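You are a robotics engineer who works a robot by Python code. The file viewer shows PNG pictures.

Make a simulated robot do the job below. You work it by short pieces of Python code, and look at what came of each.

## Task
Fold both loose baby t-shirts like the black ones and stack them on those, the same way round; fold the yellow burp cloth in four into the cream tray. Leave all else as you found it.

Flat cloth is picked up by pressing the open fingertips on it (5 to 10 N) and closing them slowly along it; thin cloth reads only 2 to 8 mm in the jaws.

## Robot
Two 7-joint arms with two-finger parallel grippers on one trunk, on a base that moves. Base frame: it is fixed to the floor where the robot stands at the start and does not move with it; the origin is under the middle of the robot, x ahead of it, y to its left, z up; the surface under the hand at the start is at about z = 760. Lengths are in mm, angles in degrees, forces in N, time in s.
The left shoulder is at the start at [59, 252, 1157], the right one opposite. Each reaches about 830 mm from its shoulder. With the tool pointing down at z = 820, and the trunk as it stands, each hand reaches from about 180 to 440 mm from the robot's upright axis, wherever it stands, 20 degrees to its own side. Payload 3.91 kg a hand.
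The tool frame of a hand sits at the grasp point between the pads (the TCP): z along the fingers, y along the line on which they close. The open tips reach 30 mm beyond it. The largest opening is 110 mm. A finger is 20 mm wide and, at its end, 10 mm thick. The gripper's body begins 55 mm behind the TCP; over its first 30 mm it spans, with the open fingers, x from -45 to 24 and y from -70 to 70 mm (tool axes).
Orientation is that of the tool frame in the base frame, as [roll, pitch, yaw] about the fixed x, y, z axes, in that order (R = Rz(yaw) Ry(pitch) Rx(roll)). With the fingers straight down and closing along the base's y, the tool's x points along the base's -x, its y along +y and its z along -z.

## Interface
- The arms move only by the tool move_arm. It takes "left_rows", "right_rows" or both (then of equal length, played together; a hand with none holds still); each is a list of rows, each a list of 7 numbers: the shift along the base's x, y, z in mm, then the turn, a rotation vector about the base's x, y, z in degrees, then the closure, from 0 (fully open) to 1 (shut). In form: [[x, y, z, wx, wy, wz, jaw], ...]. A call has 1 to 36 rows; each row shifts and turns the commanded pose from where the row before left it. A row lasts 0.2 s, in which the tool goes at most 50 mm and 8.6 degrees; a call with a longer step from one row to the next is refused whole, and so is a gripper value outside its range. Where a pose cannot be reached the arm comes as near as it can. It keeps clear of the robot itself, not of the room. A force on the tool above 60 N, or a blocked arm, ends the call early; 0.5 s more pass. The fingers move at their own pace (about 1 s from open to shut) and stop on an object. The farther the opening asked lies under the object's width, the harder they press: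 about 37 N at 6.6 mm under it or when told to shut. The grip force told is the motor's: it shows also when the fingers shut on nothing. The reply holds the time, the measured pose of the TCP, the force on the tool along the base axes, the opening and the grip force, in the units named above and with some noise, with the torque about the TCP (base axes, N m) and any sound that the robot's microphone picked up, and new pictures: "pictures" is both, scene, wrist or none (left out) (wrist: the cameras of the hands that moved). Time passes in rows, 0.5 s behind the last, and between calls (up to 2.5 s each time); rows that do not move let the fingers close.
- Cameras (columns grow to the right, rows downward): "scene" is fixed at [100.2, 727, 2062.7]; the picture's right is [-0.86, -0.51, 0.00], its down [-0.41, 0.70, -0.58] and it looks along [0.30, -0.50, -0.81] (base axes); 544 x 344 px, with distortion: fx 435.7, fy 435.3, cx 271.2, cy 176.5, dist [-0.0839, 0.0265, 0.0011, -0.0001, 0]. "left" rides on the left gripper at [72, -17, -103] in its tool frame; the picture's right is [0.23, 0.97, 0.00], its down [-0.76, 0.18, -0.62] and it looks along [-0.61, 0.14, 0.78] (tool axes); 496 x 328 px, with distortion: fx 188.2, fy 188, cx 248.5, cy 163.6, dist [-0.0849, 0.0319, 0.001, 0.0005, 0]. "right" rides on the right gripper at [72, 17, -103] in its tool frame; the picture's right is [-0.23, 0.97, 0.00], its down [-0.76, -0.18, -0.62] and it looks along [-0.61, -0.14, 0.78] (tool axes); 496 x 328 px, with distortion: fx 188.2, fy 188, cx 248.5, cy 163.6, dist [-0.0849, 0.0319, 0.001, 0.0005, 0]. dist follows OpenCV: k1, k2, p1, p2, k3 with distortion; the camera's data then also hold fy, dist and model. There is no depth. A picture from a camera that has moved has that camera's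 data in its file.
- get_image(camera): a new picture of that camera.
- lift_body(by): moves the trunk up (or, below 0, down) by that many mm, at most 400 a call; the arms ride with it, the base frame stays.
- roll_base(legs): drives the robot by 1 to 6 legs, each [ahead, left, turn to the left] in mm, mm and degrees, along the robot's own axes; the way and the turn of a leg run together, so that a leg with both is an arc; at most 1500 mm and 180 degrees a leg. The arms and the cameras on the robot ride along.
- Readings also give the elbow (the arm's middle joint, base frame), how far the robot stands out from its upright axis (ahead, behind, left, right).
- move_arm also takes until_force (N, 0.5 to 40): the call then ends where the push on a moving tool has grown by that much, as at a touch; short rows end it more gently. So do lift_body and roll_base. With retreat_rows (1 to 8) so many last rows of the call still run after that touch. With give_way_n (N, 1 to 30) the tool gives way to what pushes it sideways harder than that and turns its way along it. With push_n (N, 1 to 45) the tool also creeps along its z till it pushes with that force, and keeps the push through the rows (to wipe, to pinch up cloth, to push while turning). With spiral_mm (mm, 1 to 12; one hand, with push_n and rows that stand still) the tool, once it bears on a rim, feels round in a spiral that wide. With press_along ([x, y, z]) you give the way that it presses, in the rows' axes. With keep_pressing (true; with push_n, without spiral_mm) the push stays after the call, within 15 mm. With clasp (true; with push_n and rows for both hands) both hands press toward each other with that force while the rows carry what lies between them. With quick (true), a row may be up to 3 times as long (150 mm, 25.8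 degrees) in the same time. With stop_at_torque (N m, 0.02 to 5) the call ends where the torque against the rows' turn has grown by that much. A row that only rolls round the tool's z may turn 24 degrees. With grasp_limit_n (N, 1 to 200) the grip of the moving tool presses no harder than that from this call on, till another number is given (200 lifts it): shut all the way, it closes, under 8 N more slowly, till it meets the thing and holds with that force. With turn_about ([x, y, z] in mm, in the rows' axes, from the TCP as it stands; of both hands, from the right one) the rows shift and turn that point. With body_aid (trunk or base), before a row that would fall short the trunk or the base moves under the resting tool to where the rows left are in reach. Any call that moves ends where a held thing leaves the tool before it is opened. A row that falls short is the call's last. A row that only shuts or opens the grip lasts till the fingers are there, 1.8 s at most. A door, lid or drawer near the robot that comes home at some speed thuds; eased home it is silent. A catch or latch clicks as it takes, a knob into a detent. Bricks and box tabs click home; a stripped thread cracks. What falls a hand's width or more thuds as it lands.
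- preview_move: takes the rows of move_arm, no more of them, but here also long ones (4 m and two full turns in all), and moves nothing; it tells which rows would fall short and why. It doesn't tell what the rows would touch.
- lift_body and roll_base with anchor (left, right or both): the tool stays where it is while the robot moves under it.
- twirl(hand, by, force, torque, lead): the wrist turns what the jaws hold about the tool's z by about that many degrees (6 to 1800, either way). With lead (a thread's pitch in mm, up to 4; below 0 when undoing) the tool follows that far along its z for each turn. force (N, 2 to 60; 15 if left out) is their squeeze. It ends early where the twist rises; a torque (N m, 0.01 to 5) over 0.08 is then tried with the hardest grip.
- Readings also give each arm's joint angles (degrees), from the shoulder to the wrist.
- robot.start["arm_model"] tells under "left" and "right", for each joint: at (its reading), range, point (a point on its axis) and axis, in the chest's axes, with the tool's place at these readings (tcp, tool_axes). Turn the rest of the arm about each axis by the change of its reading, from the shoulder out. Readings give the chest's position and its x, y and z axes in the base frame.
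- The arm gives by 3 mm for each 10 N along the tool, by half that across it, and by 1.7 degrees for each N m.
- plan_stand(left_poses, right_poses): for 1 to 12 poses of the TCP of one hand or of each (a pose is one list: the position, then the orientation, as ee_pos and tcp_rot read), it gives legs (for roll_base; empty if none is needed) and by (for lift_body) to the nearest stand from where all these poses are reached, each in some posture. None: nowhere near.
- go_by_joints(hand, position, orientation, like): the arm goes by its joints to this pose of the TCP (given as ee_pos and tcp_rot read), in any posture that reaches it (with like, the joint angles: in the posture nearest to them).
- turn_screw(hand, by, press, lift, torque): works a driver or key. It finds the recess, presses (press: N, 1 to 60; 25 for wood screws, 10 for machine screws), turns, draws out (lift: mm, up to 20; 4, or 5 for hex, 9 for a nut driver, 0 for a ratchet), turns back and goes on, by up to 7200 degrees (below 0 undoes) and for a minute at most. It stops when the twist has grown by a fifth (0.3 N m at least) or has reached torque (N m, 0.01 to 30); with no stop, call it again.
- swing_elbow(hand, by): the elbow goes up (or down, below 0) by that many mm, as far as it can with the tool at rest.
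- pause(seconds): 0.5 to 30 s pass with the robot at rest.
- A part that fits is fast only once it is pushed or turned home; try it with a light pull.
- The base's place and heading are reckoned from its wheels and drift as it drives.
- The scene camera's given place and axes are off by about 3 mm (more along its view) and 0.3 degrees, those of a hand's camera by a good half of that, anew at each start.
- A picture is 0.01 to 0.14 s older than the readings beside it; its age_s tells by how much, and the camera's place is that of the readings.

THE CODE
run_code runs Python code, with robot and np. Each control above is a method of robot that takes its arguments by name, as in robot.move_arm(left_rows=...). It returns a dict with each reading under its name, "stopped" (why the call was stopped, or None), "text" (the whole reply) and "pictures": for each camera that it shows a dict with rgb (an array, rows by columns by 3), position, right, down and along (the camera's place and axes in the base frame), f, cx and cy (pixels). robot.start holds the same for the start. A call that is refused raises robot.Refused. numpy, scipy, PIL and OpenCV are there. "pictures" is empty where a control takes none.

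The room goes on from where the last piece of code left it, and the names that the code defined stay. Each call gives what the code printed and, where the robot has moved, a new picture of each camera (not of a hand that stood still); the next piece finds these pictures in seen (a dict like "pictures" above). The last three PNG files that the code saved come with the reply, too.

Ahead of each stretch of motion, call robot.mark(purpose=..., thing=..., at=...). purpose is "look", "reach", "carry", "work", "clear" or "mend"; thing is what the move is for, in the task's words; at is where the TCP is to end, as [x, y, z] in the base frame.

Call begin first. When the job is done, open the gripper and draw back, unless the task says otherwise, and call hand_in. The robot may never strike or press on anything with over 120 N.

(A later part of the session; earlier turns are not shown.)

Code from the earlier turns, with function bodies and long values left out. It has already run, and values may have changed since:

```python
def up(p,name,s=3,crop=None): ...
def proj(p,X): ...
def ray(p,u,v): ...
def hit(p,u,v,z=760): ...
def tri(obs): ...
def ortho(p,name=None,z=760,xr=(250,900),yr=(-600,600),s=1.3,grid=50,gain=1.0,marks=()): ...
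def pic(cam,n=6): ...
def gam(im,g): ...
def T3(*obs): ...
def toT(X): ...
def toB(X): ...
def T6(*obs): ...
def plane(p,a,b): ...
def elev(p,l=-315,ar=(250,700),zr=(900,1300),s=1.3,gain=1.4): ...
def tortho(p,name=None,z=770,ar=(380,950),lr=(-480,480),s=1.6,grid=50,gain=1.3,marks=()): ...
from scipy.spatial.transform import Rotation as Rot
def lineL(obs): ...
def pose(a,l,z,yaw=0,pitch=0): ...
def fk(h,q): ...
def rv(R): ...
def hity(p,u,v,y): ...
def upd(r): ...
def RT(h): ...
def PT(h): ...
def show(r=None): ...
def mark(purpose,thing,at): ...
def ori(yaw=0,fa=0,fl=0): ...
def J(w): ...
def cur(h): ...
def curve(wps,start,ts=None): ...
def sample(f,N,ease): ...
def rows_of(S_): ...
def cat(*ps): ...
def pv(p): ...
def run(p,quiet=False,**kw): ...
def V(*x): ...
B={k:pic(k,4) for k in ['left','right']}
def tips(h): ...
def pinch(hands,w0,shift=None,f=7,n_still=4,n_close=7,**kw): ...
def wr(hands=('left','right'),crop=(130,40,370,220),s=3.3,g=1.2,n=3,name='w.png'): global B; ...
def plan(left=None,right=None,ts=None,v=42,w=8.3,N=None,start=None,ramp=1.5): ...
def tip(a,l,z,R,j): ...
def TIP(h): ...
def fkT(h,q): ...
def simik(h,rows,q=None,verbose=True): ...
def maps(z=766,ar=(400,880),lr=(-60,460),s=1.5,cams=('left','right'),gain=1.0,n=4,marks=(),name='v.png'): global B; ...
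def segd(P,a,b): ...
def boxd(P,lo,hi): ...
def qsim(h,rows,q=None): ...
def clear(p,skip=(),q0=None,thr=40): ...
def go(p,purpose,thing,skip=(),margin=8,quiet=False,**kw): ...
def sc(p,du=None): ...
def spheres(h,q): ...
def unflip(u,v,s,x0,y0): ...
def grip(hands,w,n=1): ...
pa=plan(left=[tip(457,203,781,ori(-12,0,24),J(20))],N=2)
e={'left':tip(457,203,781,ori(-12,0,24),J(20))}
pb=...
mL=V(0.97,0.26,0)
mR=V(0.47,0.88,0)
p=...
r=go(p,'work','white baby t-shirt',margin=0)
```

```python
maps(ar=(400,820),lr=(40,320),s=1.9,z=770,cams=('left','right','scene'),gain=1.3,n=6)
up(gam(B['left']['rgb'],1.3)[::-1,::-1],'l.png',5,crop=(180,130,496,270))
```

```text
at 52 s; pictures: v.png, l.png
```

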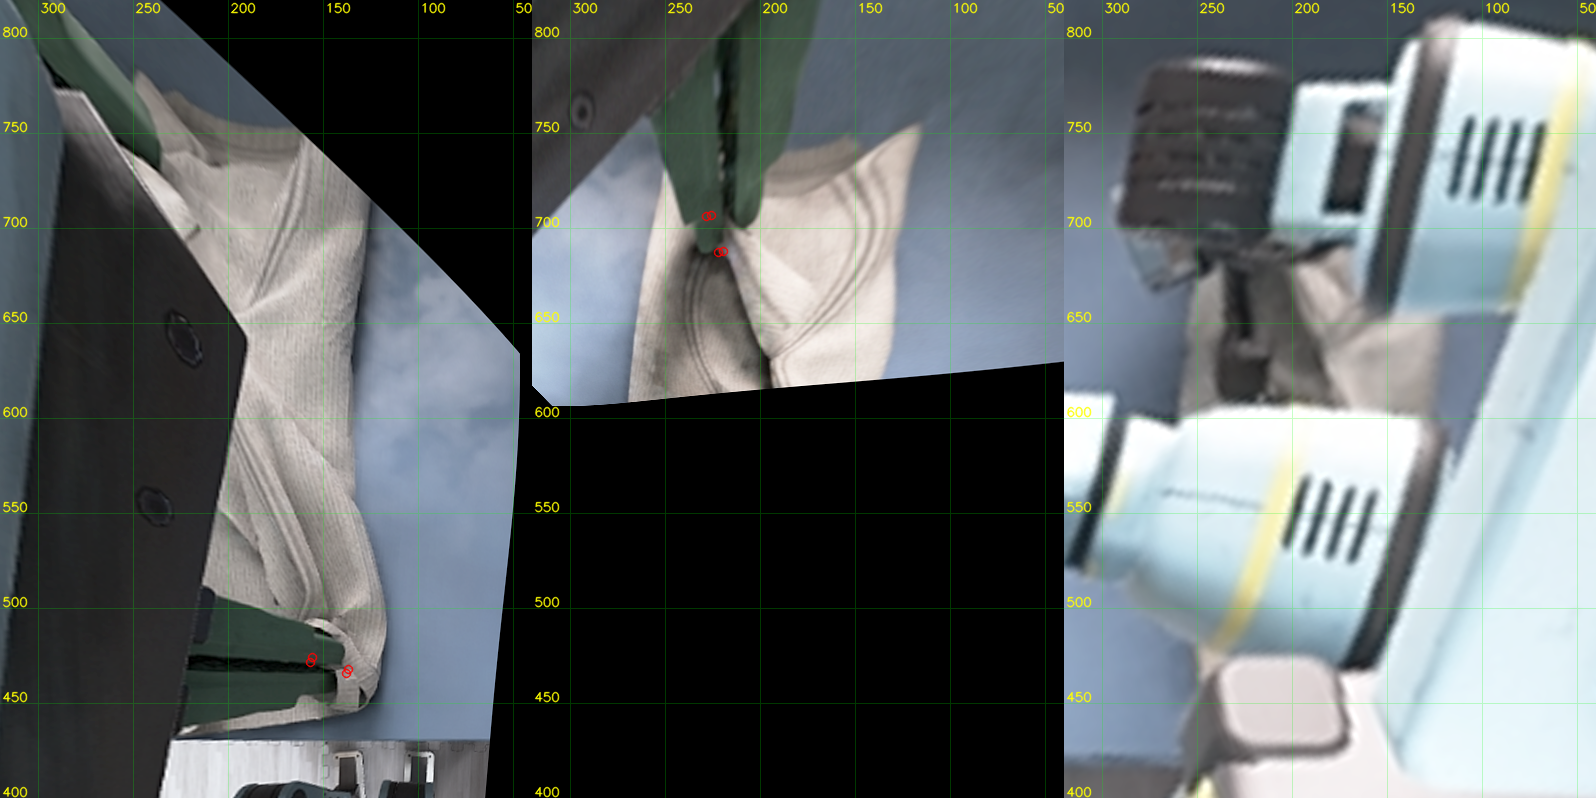

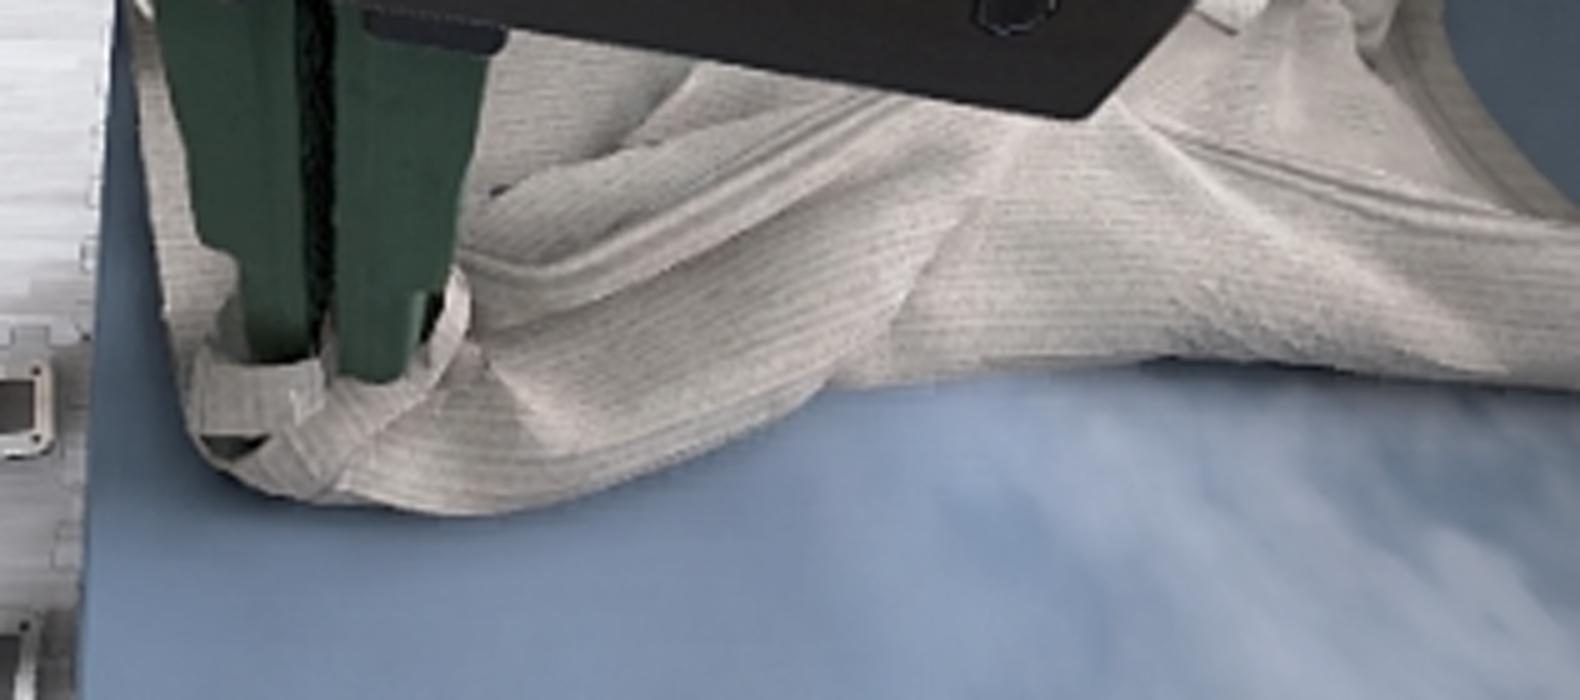

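```python
pa=plan(left=[tip(468,147,780,ori(72,5,-8),J(12))],right=[tip(697,226,783,ori(18,12,-28),J(22))],N=2)
e={'left':tip(468,147,780,ori(72,5,-8),J(12)),'right':tip(697,226,783,ori(18,12,-28),J(22))}
pb=plan(left=[tip(463,152,815,ori(72,5,-8),J(12)),tip(470,225,865,ori(55,3,-4),J(30)),tip(490,290,890,ori(35,0,0),J(44))],
        right=[tip(695,243,815,ori(18,10,-24),J(28)),tip(640,180,880,ori(12,4,-8),J(40)),tip(560,120,910,ori(10,0,0),J(44))],start=e)
r=go(cat(pa,pb),'clear','white baby t-shirt',margin=0)
if r: maps(ar=(400,820),lr=(40,320),s=1.9,z=768,cams=('left','right','scene'),gain=1.0,n=6)
```

```text
10 rows: every row is in reach
  left {} elbow [ 542.  588. 1051.] q [  95.   20.  -82.  129. -104.  102.  -39.]
  right {} elbow [ 520. -185. 1109.] q [ 104.   38.  -84.  126.  -97.   95. -102.]
left P [490.1 289.7 919.8] z [-0. -0. -1.] y [-0.57  0.82  0.  ] F [0.1 0.1 0.1] w 45.1 g 0.2 elb [ 546.  591. 1066.] q [  98.   21.  -84.  129. -102.   99.  -39.]
right P [560.6 120.4 940.4] z [-0.01 -0.   -1.  ] y [-0.17  0.99 -0.  ] F [ 0.1 -0.1 -0.2] w 43.3 g 0.1 elb [ 521. -184. 1109.] q [ 104.   38.  -84.  126.  -96.   95. -102.]
t 55.0 base [147.6, 262.5, 8.2] chest [ 222.  246. 1166.]
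  > left joints allow a turn about the tool's z of: [130.0, -210.0]
  > right joints allow a turn about the tool's z of: [270.0, -70.0]
  > stops so far: 1
at 55 s; pictures: scene, right, left, v.png
```

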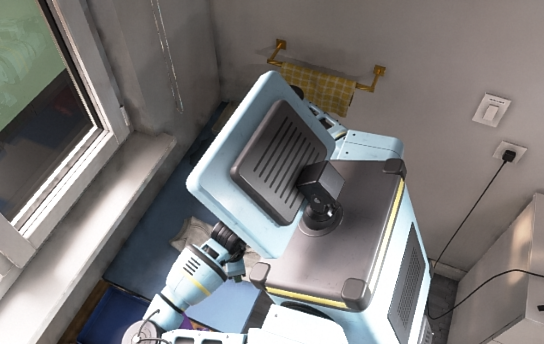

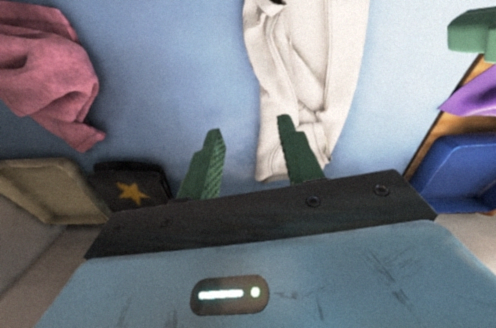

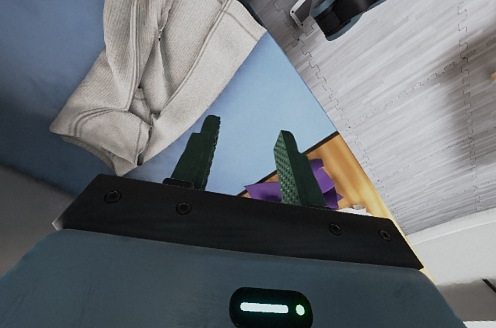

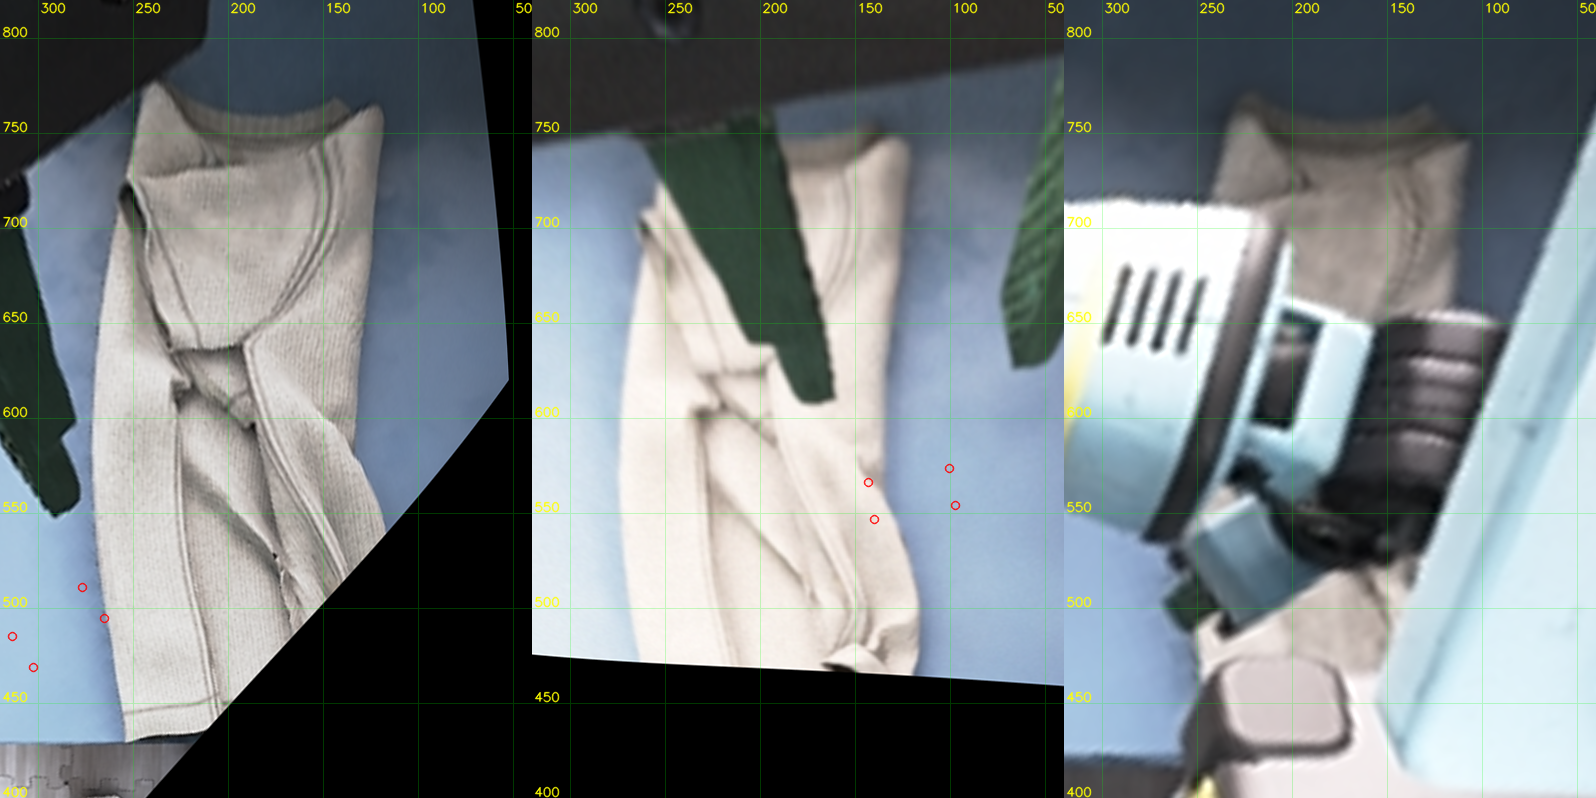

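```python
def tryfold(tl,tr,yl,yr):
    Lw=[tip(465,275,840,ori((35+yl)/2,4,-tl/2),J(44)),tip(447,243,790,ori(yl,7,-tl),J(44)),tip(447,243,765,ori(yl,7,-tl),J(44)),tip(520,243,880,ori(yl,10,-tl),1),tip(610,243,910,ori(yl,8,-tl),1),tip(745,238,790,ori(yl,0,-tl),1)]
    Rw=[tip(510,110,850,ori(yr/2,4,tr/2),J(44)),tip(462,138,790,ori(yr,7,tr),J(44)),tip(462,138,765,ori(yr,7,tr),J(44)),tip(520,135,880,ori(yr,10,tr),1),tip(610,135,910,ori(yr,8,tr),1),tip(740,130,790,ori(yr,0,tr),1)]
    p=plan(left=Lw,right=Rw); print(tl,tr,yl,yr); pv(p); return p
for c in [(15,15,90,-90),(20,20,90,-90),(25,25,90,-90),(15,15,105,-75),(15,15,75,-105),(20,20,105,-105)]:
    p=tryfold(*c)
clear(p)
```

```text
15 15 90 -90
25 rows: every row is in reach
20 20 90 -90
25 rows: every row is in reach
25 25 90 -90
25 rows: right hand would fall short: row 17 (row 17: joint 4 at its end (1 is at the shoulder); short by 39.0 mm and 1.0 degrees; another posture of the arm reaches the last pose; with body_aid the robot looks for a place from which the rows are in reach)
15 15 105 -75
23 rows: every row is in reach
15 15 75 -105
26 rows: every row is in reach
20 20 105 -105
27 rows: every row is in reach
  left {} elbow [ 533.  537. 1004.] q [  85.   11.  -69.   69. -109.   76.  -25.]
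  right {'rail': (39, 'elbow', 8), 'cloth': (-4, 'elbow', 18)} elbow [ 510. -150. 1018.] q [  85.   31.  -72.   81. -101.   74.  -31.]
at 55 s; pictures: scene
```

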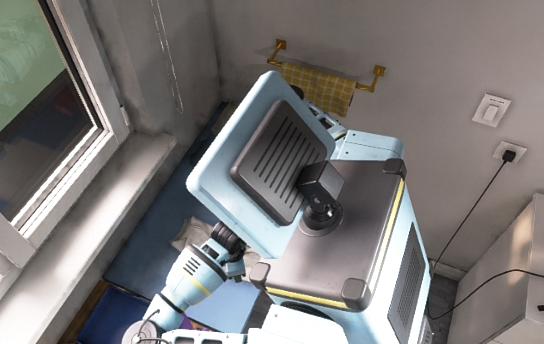

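```python
def handpts(h,P,R):
    sy=17 if h=='right' else -17
    S_=[(P+R@V(0,0,-190),52),(P+R@V(0,0,-135),42),(P+R@V(77,sy,-109),24),(P+R@V(50,sy*.7,-122),14)]
    for y in(-50,-25,0,25,50):
        for x in(-27,6):
            for z in(-72,-95): S_.append((P+R@V(x,y,z),19))
    for z in(-45,-20,0,20): S_.append((P+R@V(0,0,z),13))
    return S_
def gap(PL,RL,PR,RR):
    a=handpts('left',PL,RL);b=handpts('right',PR,RR)
    return min((round(np.linalg.norm(p-q)-r-s),i,j) for i,(p,r) in enumerate(a) for j,(q,s) in enumerate(b))
for tl,yl,yr in [(0,90,-90),(10,90,-90),(15,90,-90),(20,90,-90),(24,90,-90),(10,105,-75),(15,105,-75),(15,75,-105),(12,110,-70),(15,70,-110)]:
    a=tip(447,243,765,ori(yl,7,-tl),0);b=tip(462,138,765,ori(yr,7,tl),0)
    print(tl,yl,yr,gap(a[0],a[1],b[0],b[1]))
for c in [(0,0,90,-90),(8,8,90,-90),(12,12,90,-90)]: p=tryfold(*c)
```

```text
0 90 -90 (-29, 2, 1)
10 90 -90 (-33, 2, 2)
15 90 -90 (-16, 2, 2)
20 90 -90 (10, 2, 2)
24 90 -90 (31, 2, 2)
10 105 -75 (-22, 2, 2)
15 105 -75 (-6, 2, 2)
15 75 -105 (16, 2, 2)
12 110 -70 (-5, 2, 2)
15 70 -110 (29, 2, 2)
0 0 90 -90
25 rows: left hand would fall short: row 15, 16, 17 (row 15: the arm would meet the other arm; short by 10.0 mm and 0.0 degrees; another posture of the arm reaches the last pose; with body_aid the robot looks for a place from which the rows are in reach)
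right hand would fall short: row 13, 15, 16, 17 (row 13: the arm would meet the other arm; short by 7.0 mm and 6.0 degrees; another posture of the arm reaches the last pose; with body_aid the robot looks for a place from which the rows are in reach)
8 8 90 -90
25 rows: every row is in reach
12 12 90 -90
25 rows: every row is in reach
at 55 s; pictures: scene
```

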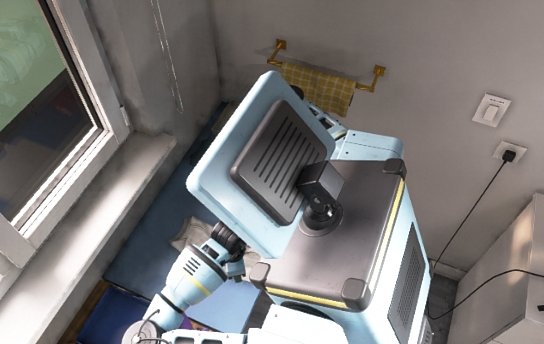

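```python
p=plan(left=[tip(462,262,835,ori(68,4,-2),J(44)),tip(445,241,792,ori(95,7,-3),J(44))],
       right=[tip(515,105,870,ori(-40,3,4),J(44)),tip(470,92,835,ori(-80,6,8),J(44))])
a=tip(445,241,792,ori(95,7,-3),0);b=tip(470,92,835,ori(-80,6,8),0);print(gap(a[0],a[1],b[0],b[1]))
r=go(p,'reach','white baby t-shirt',margin=0)
if r:
    maps(ar=(400,600),lr=(80,320),s=3.3,z=766,gain=0.9,n=6)
    wr(crop=(90,0,410,240),s=2.5,g=0.9)
```

```text
(4, 2, 2)
12 rows: right hand would fall short: row 10, 11 (row 10: joint 4 at its end (1 is at the shoulder); short by 5.0 mm and 2.0 degrees; the last pose is in reach with the trunk moved by 50.0 mm; with body_aid the robot looks for a place from which the rows are in reach)
  left {} elbow [506. 545. 962.] q [  79.   13.  -93.  127. -132.  102.   25.]
  right {'cloth': (-3, 'elbow', 12)} elbow [ 441. -247. 1037.] q [  83.   52.  -85.  147. -124.   88.   -6.]
NOT RUN
at 55 s; pictures: scene
```

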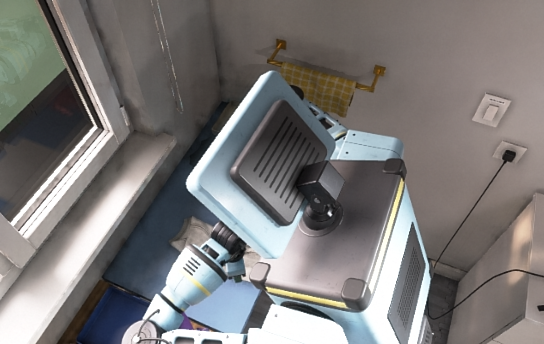

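```python
p=plan(left=[tip(462,262,835,ori(68,4,-2),J(44)),tip(445,241,790,ori(95,7,-3),J(44))])
a=tip(445,241,790,ori(95,7,-3),0);print(gap(a[0],a[1],PT('right'),RT('right')))
r=go(p,'reach','white baby t-shirt',margin=0)
if r:
    maps(ar=(400,600),lr=(80,320),s=3.3,z=765,gain=0.9,n=6,cams=('left','right'))
    up(gam(B['left']['rgb'],0.9)[::-1,::-1],'l.png',4,crop=(100,130,400,328))
```

```text
(73, 0, 2)
9 rows: every row is in reach
  left {} elbow [505. 545. 962.] q [  79.   13.  -93.  127. -133.  101.   25.]
left P [440.8 241.8 819.5] z [ 0.12 -0.05 -0.99] y [-0.99 -0.1  -0.11] F [0.4 0.  0. ] w 45.1 g 0.0 elb [516. 542. 975.] q [  82.   12.  -96.  127. -130.   99.   27.]
right P [560.5 120.5 939.9] z [-0.01 -0.   -1.  ] y [-0.17  0.99 -0.  ] F [ 0.1 -0.3  0. ] w 43.3 g 0.0 elb [ 521. -184. 1108.] q [ 104.   38.  -84.  126.  -96.   95. -102.]
t 57.2 base [147.6, 262.5, 8.2] chest [ 222.  246. 1164.]
  > left joints allow a turn about the tool's z of: [230.0, -160.0]
  > stops so far: 1
at 57 s; pictures: scene, left, v.png, l.png
```

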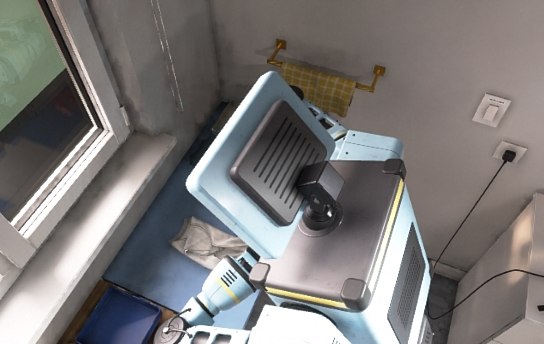

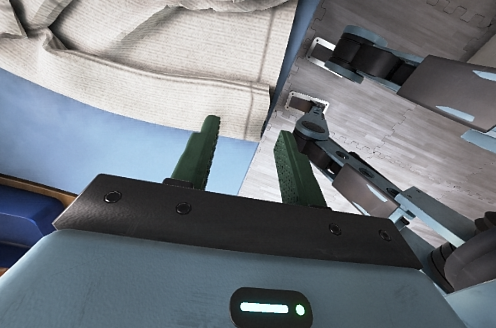

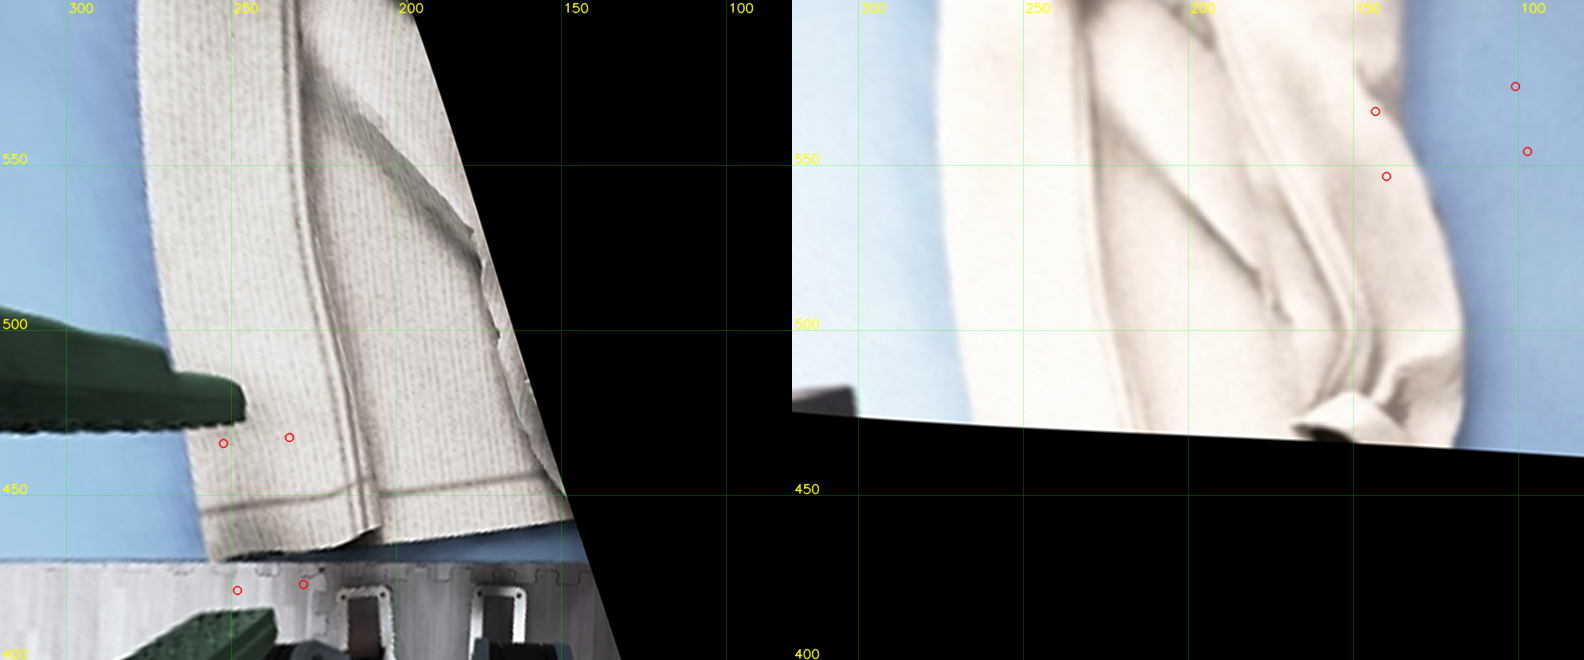

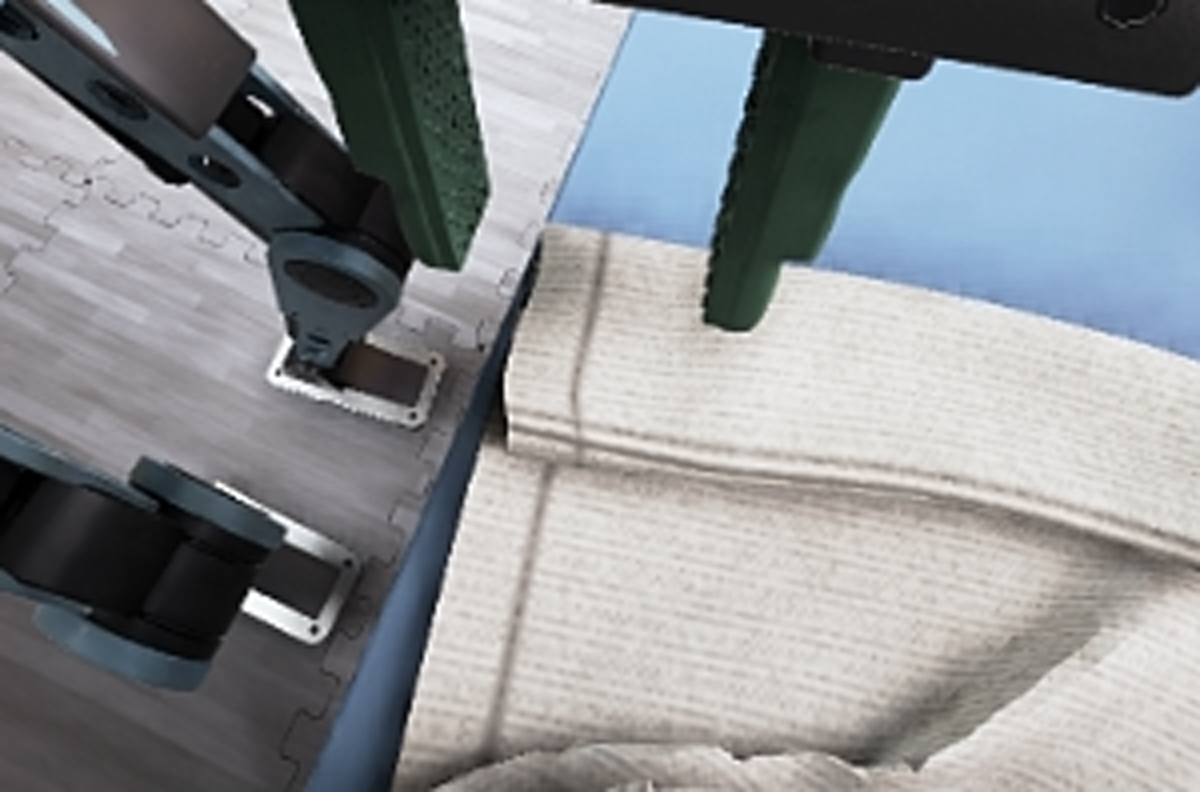

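```python
p=plan(left=[tip(443,241,769,ori(95,5,-2),J(44))],v=15)
r=go(p,'reach','white baby t-shirt',margin=0,quiet=True)
r=pinch(['left'],44,shift={'left':V(11,1,0)},n_still=3,f=8)
wr(hands=('left',),s=5,g=0.9)
```

```text
2 rows: every row is in reach
  left {} elbow [511. 544. 968.] q [  81.   13.  -97.  124. -131.   97.   25.]
left P [452.  242.7 790.9] z [ 0.1  -0.04 -0.99] y [-0.99 -0.08 -0.09] F [-1.4  0.6  7.3] w 7.4 g 10.0 elb [511. 549. 969.] q [  81.   14.  -97.  122. -132.   95.   23.]
right P [560.3 120.8 939.9] z [-0.01 -0.   -1.  ] y [-0.17  0.99 -0.  ] F [ 0.2 -0.3  0. ] w 43.3 g 0.1 elb [ 521. -184. 1108.] q [ 104.   38.  -84.  126.  -96.   95. -102.]
t 60.5 base [147.6, 262.5, 8.2] chest [ 222.  246. 1164.]
  > left joints allow a turn about the tool's z of: [220.0, -180.0]
  > stops so far: 1
at 61 s; pictures: scene, left, w.png
```

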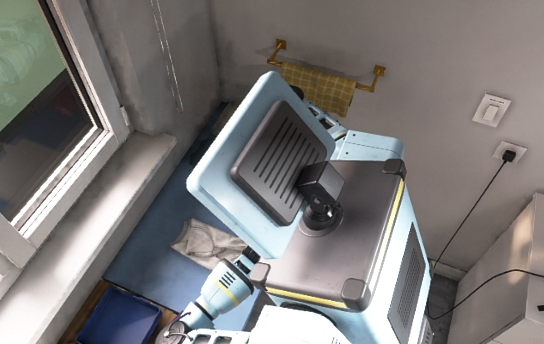

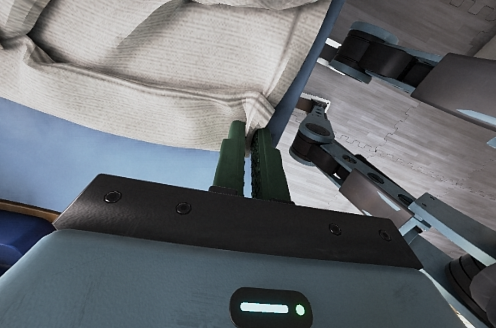

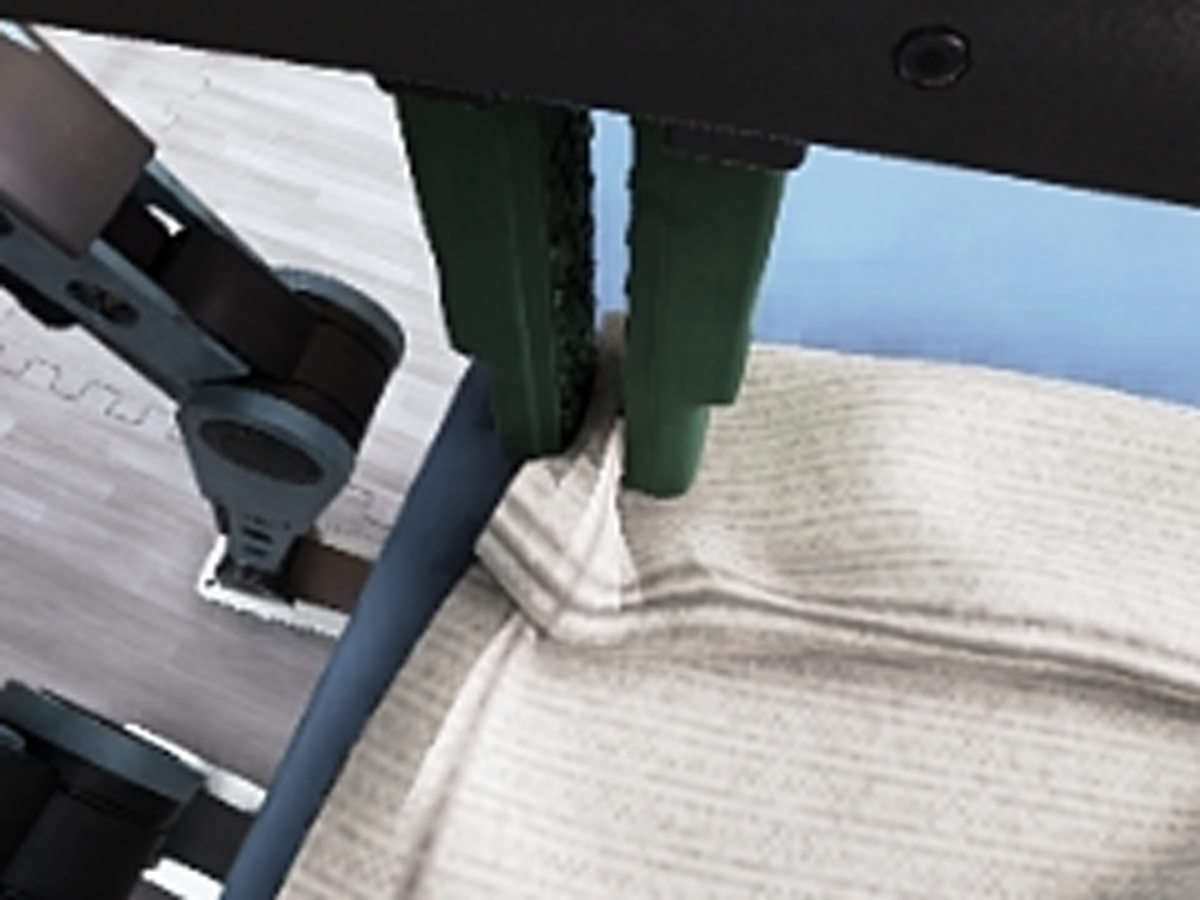

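```python
t0=TIP('left');print(t0)
Lw=[tip(454,242,766,ori(92,5,-16),1),tip(454,243,769,ori(88,5,-30),1),tip(454,243,769,ori(88,5,-30),1)]
Rw=[tip(515,112,865,ori(-35,2,2),J(48)),tip(470,124,818,ori(-78,5,4),J(50)),tip(458,132,800,ori(-88,5,5),J(50))]
def gapchk(p):
    PL,RL,PR,RR=PT('left'),RT('left'),PT('right'),RT('right');n=len(next(iter(p.values())));out=[]
    for i in range(n):
        if 'left_rows' in p: r=p['left_rows'][i];PL=PL+toT(r[:3]);RL=Rot.from_rotvec(toT(r[3:6]),degrees=True).as_matrix()@RL
        if 'right_rows' in p: r=p['right_rows'][i];PR=PR+toT(r[:3]);RR=Rot.from_rotvec(toT(r[3:6]),degrees=True).as_matrix()@RR
        out.append(gap(PL,RL,PR,RR)[0])
    print('  hand gap',min(out),'row',int(np.argmin(out))+1); return min(out)
p=plan(left=Lw,right=Rw)
if gapchk(p)>0:
    r=go(p,'reach','white baby t-shirt',margin=0)
    if r:
        maps(ar=(400,600),lr=(80,320),s=3.3,z=768,gain=0.8,n=6,cams=('left','right'))
        up(gam(B['right']['rgb'],0.7)[::-1,::-1],'l.png',4,crop=(100,130,400,328))
```

```text
[454.84235719 241.42430736 761.06392181]
  hand gap 4 row 13
13 rows: every row is in reach
  left {} elbow [463. 660. 970.] q [  76.   34.  -96.  132. -143.   63.   10.]
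  right {'cloth': (38, 'elbow', 7)} elbow [ 465. -194.  993.] q [  78.   40.  -88.  142. -131.   94.    7.]
left P [452.4 258.8 792.2] z [ 0.08 -0.5  -0.86] y [-1.    0.01 -0.1 ] F [-0.   0.5  0.9] w 6.3 g 6.9 elb [461. 661. 968.] q [  75.   34.  -96.  132. -143.   63.    9.]
right P [455.9 129.  829.2] z [ 0.08  0.08 -0.99] y [1.   0.03 0.09] F [ 0.  -0.4  0.1] w 49.6 g 0.1 elb [ 464. -193.  989.] q [  77.   40.  -87.  141. -131.   95.    6.]
t 63.6 base [147.6, 262.5, 8.2] chest [ 222.  246. 1165.]
  > left joints allow a turn about the tool's z of: [240.0, -230.0]
  > right joints allow a turn about the tool's z of: [190.0, -220.0]
  > stops so far: 1
at 64 s; pictures: scene, right, left, v.png, l.png
```

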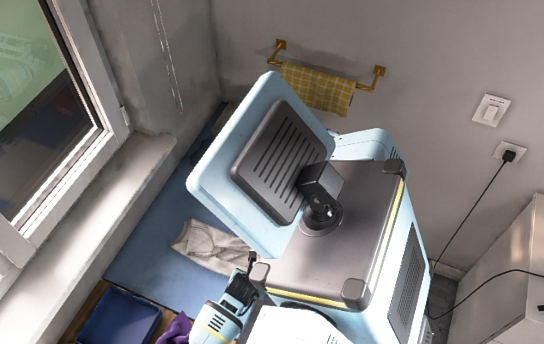

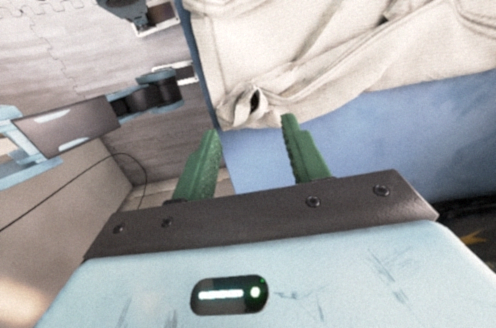

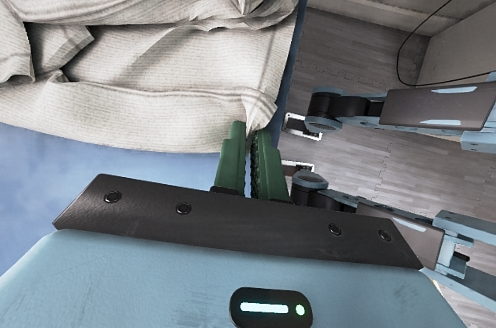

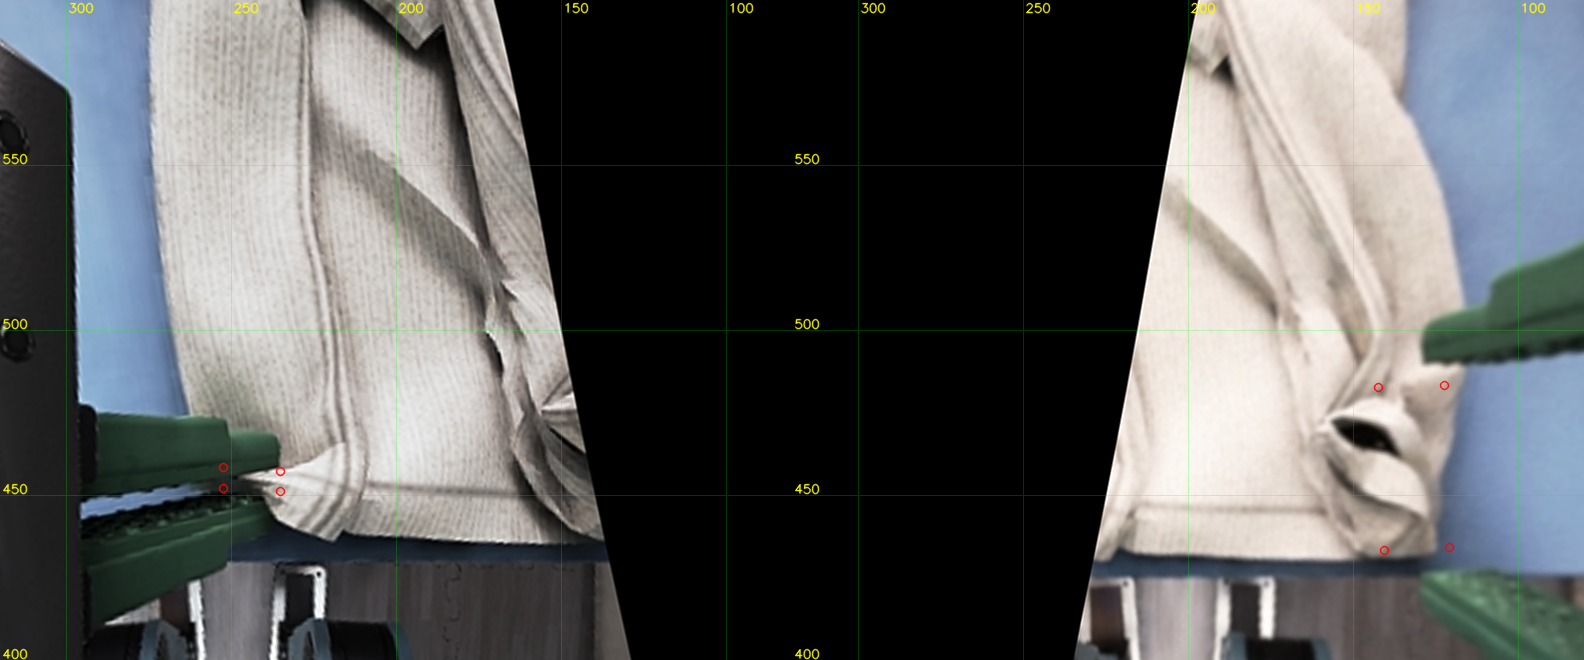

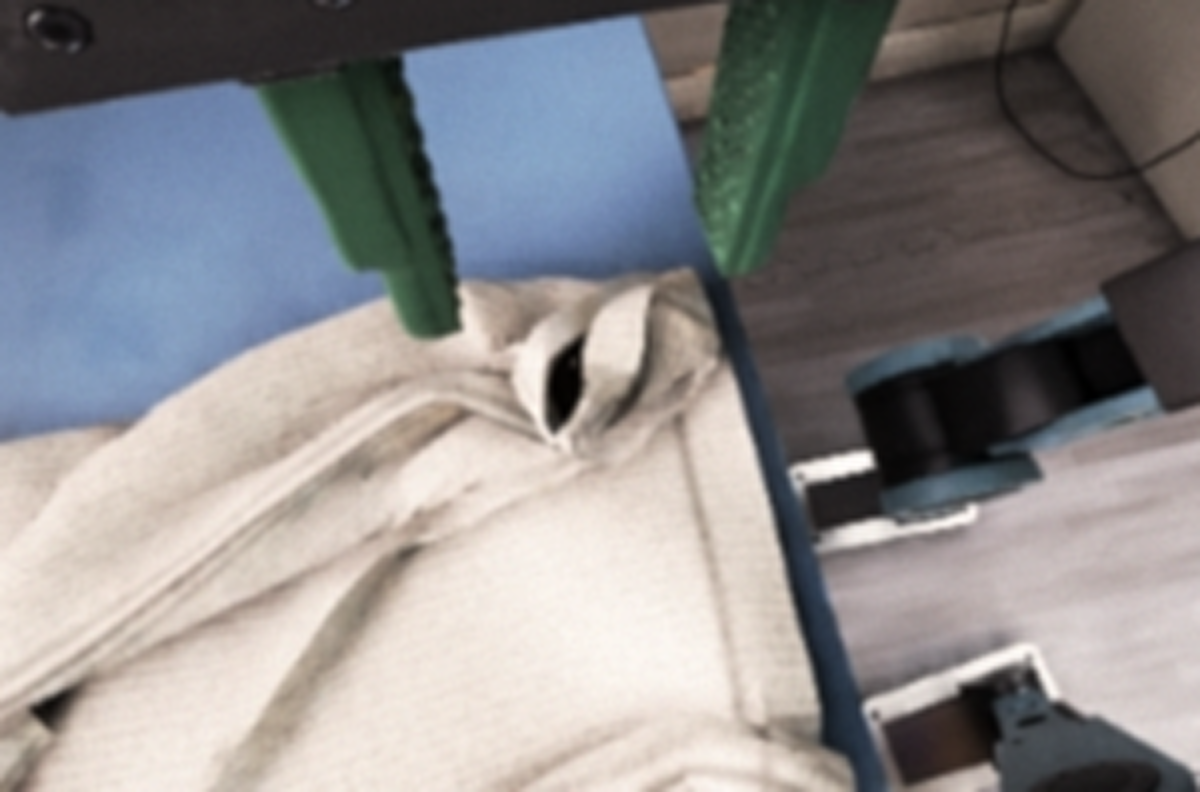

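```python
p=plan(right=[tip(443,135,790,ori(-90,5,4),J(46)),tip(442,135,769,ori(-90,5,4),J(46))],v=20)
if gapchk(p)>0:
    r=go(p,'reach','white baby t-shirt',margin=0,quiet=True)
    r=pinch(['right'],46,shift={'right':V(11,0,0)},n_still=3,f=8)
    wr(g=0.8)
```

```text
hand gap -2 row 2
at 64 s; pictures: none, as the robot has not moved
```

```python
p=plan(right=[tip(443,134,790,ori(-92,5,7),J(46)),tip(442,135,770,ori(-92,5,7),J(46))],v=20)
if gapchk(p)>0:
    r=go(p,'reach','white baby t-shirt',margin=0,quiet=True)
    r=pinch(['right'],46,shift={'right':V(11,0,0)},n_still=3,f=8)
    wr(g=0.8)
```

```text
hand gap 6 row 2
2 rows: every row is in reach
  right {} elbow [ 443. -199.  972.] q [  72.   41.  -90.  141. -138.   90.    9.]
left P [452.  258.9 792.2] z [ 0.08 -0.5  -0.86] y [-1.    0.01 -0.1 ] F [0.3 0.4 0.6] w 6.3 g 6.9 elb [461. 661. 968.] q [  75.   34.  -96.  132. -143.   63.    9.]
right P [450.1 133.2 789.6] z [ 0.09  0.12 -0.99] y [ 1.   -0.04  0.08] F [-2.1 -0.6  8.2] w 6.7 g 5.8 elb [ 443. -198.  971.] q [  72.   41.  -90.  138. -138.   88.    7.]
t 66.8 base [147.6, 262.5, 8.2] chest [ 222.  246. 1165.]
  > right joints allow a turn about the tool's z of: [210.0, -220.0]
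  > stops so far: 1
at 67 s; pictures: scene, right, w.png
```

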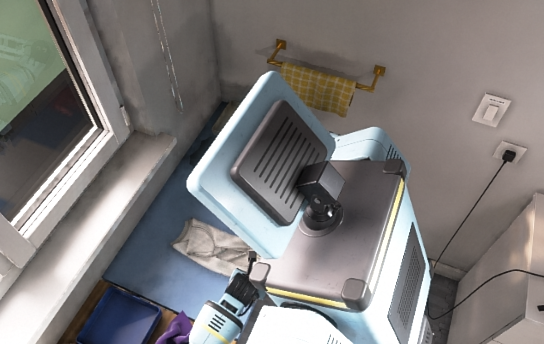

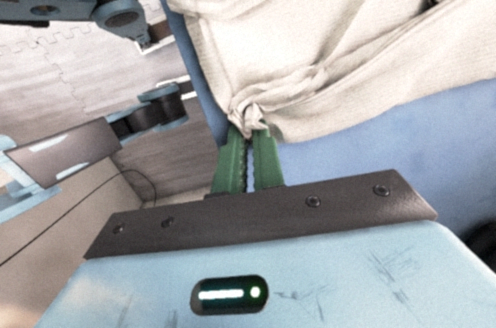

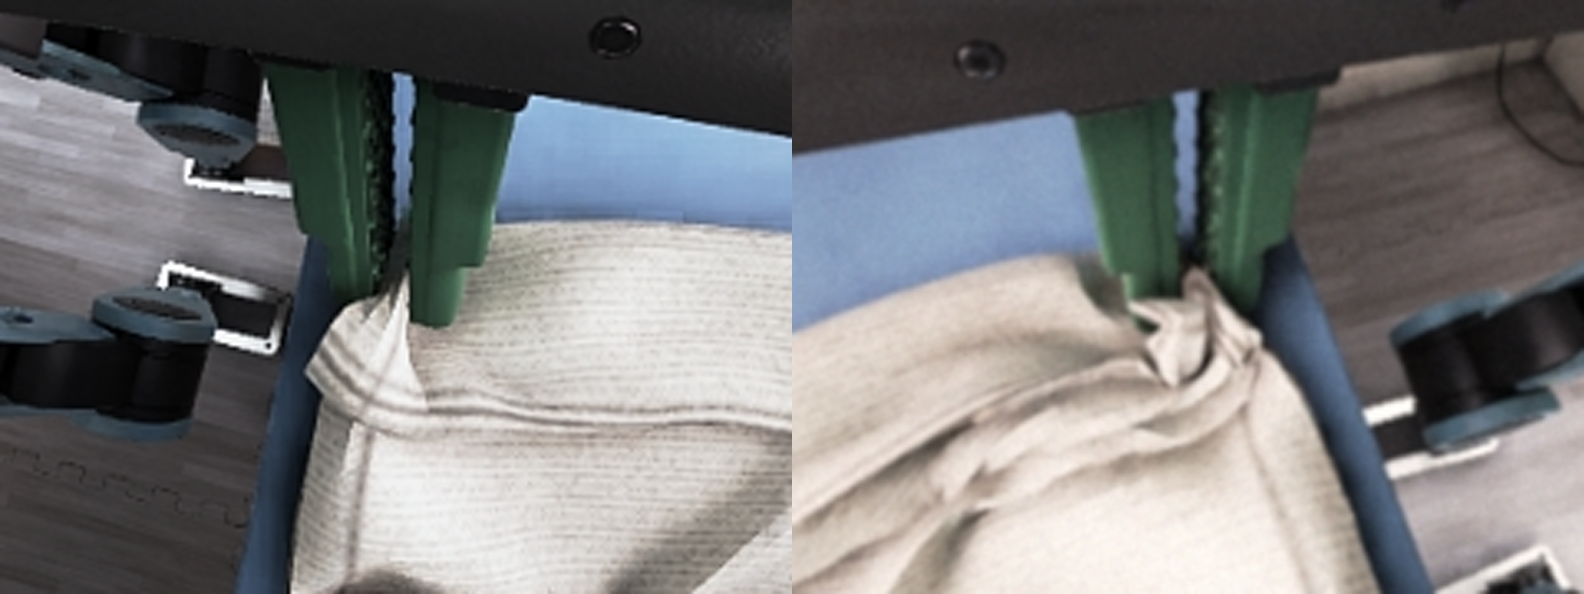

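```python
Sx=sc(pic('scene',8)); tortho(Sx,'v.png',z=766,ar=(400,820),lr=(40,340),s=2.2,gain=1.2)
print(TIP('left'),TIP('right'))
Lw=[tip(475,243,825,ori(88,8,-25),1),tip(525,243,878,ori(88,8,-22),1),tip(598,243,900,ori(88,4,-22),1),tip(670,242,875,ori(86,-2,-22),1),tip(715,241,828,ori(86,-6,-22),1),tip(730,241,788,ori(86,-8,-22),1)]
Rw=[tip(472,135,823,ori(-92,8,12),1),tip(521,134,877,ori(-92,8,14),1),tip(594,133,900,ori(-92,4,15),1),tip(666,132,875,ori(-94,-2,15),1),tip(711,131,828,ori(-94,-6,15),1),tip(726,131,788,ori(-94,-8,15),1)]
p=plan(left=Lw,right=Rw,v=30); gapchk(p); pv(p); clear(p)
```

```text
[454.39479511 243.93676299 766.30345602] [452.6837385  136.9248476  759.94094354]
  hand gap 2 row 5
15 rows: right hand would fall short: row 3 (row 3: joint 4 at its end (1 is at the shoulder); short by 9.0 mm and 1.0 degrees; another posture of the arm reaches the last pose; with body_aid the robot looks for a place from which the rows are in reach)
  left {'sill': (27, 'wrist', 15)} elbow [ 544.  541. 1031.] q [ 92.  12. -80.  64. -92.  73. -48.]
  right {'cloth': (17, 'elbow', 6), 'sill': (31, 'wrist', 15)} elbow [ 524. -127. 1024.] q [ 88.  27. -73.  75. -98.  82. -41.]
at 67 s; pictures: scene, v.png
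```

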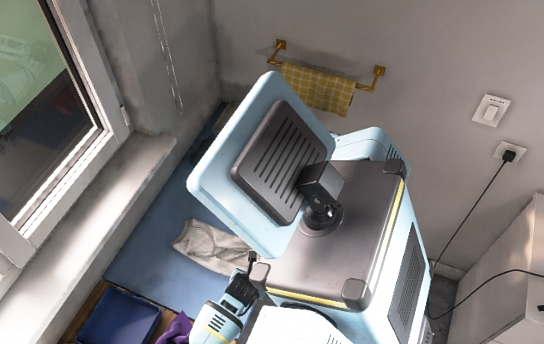

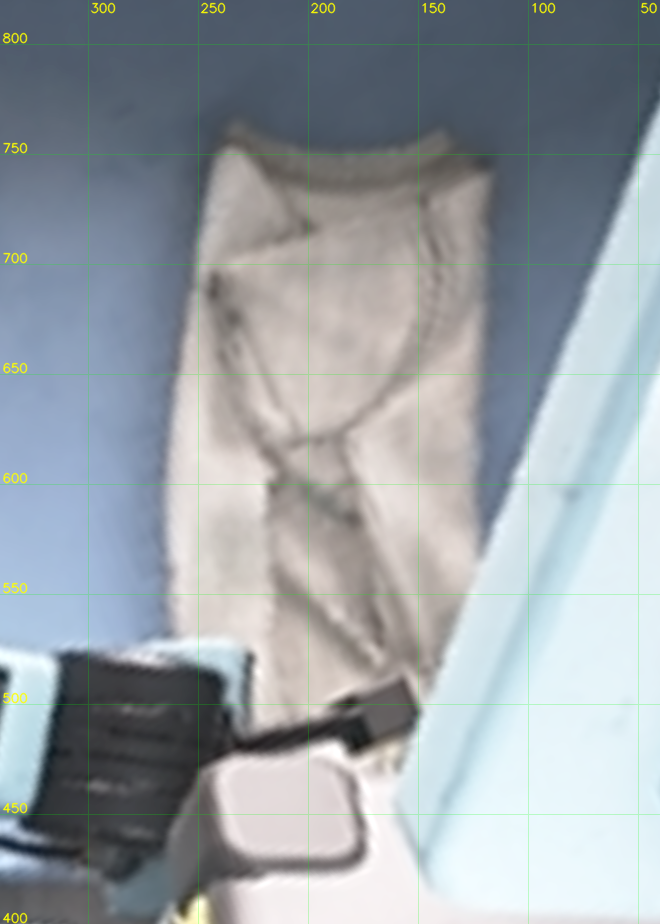

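```python
Lw=[tip(482,244,820,ori(88,2,-27),1),tip(532,244,873,ori(88,0,-24),1),tip(598,244,897,ori(88,0,-23),1),tip(668,242,873,ori(86,-3,-23),1),tip(713,241,828,ori(86,-6,-23),1),tip(728,241,788,ori(86,-8,-23),1)]
Rw=[tip(479,136,818,ori(-92,1,10),1),tip(528,135,872,ori(-92,0,13),1),tip(594,134,897,ori(-92,0,15),1),tip(664,132,873,ori(-94,-3,15),1),tip(709,131,828,ori(-94,-6,15),1),tip(724,131,788,ori(-94,-8,15),1)]
p=plan(left=Lw,right=Rw,v=30)
if gapchk(p)>0:
    r=go(p,'work','white baby t-shirt',margin=5)
    if r:
        maps(ar=(540,820),lr=(60,320),s=2,z=775,gain=1.1,n=6,cams=('left','right','scene'))
        wr(crop=(90,0,410,240),s=2.5,g=1)
```

```text
hand gap 4 row 3
15 rows: every row is in reach
  left {'sill': (29, 'wrist', 15)} elbow [ 545.  546. 1034.] q [ 92.  13. -82.  65. -90.  71. -48.]
  right {'cloth': (25, 'elbow', 6), 'sill': (33, 'wrist', 15)} elbow [ 522. -128. 1022.] q [ 87.  27. -73.  76. -98.  83. -41.]
left P [731.8 252.1 814.8] z [-0.14 -0.39 -0.91] y [-0.99  0.09  0.11] F [-0.2  0.1  0.2] w 6.3 g 6.2 elb [ 545.  546. 1032.] q [ 92.  13. -81.  65. -90.  72. -48.]
right P [729.2 122.4 814.1] z [-0.13  0.26 -0.96] y [ 0.99 -0.06 -0.15] F [-0.1 -0.2  0.2] w 6.3 g 5.7 elb [ 523. -129. 1020.] q [ 87.  27. -73.  76. -99.  82. -41.]
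t 70.3 base [147.6, 262.5, 8.2] chest [ 222.  246. 1165.]
  > left joints allow a turn about the tool's z of: [120.0, -220.0]
  > right joints allow a turn about the tool's z of: [230.0, -130.0]
  > stops so far: 1
at 71 s; pictures: scene, right, left, v.png, w.png
```

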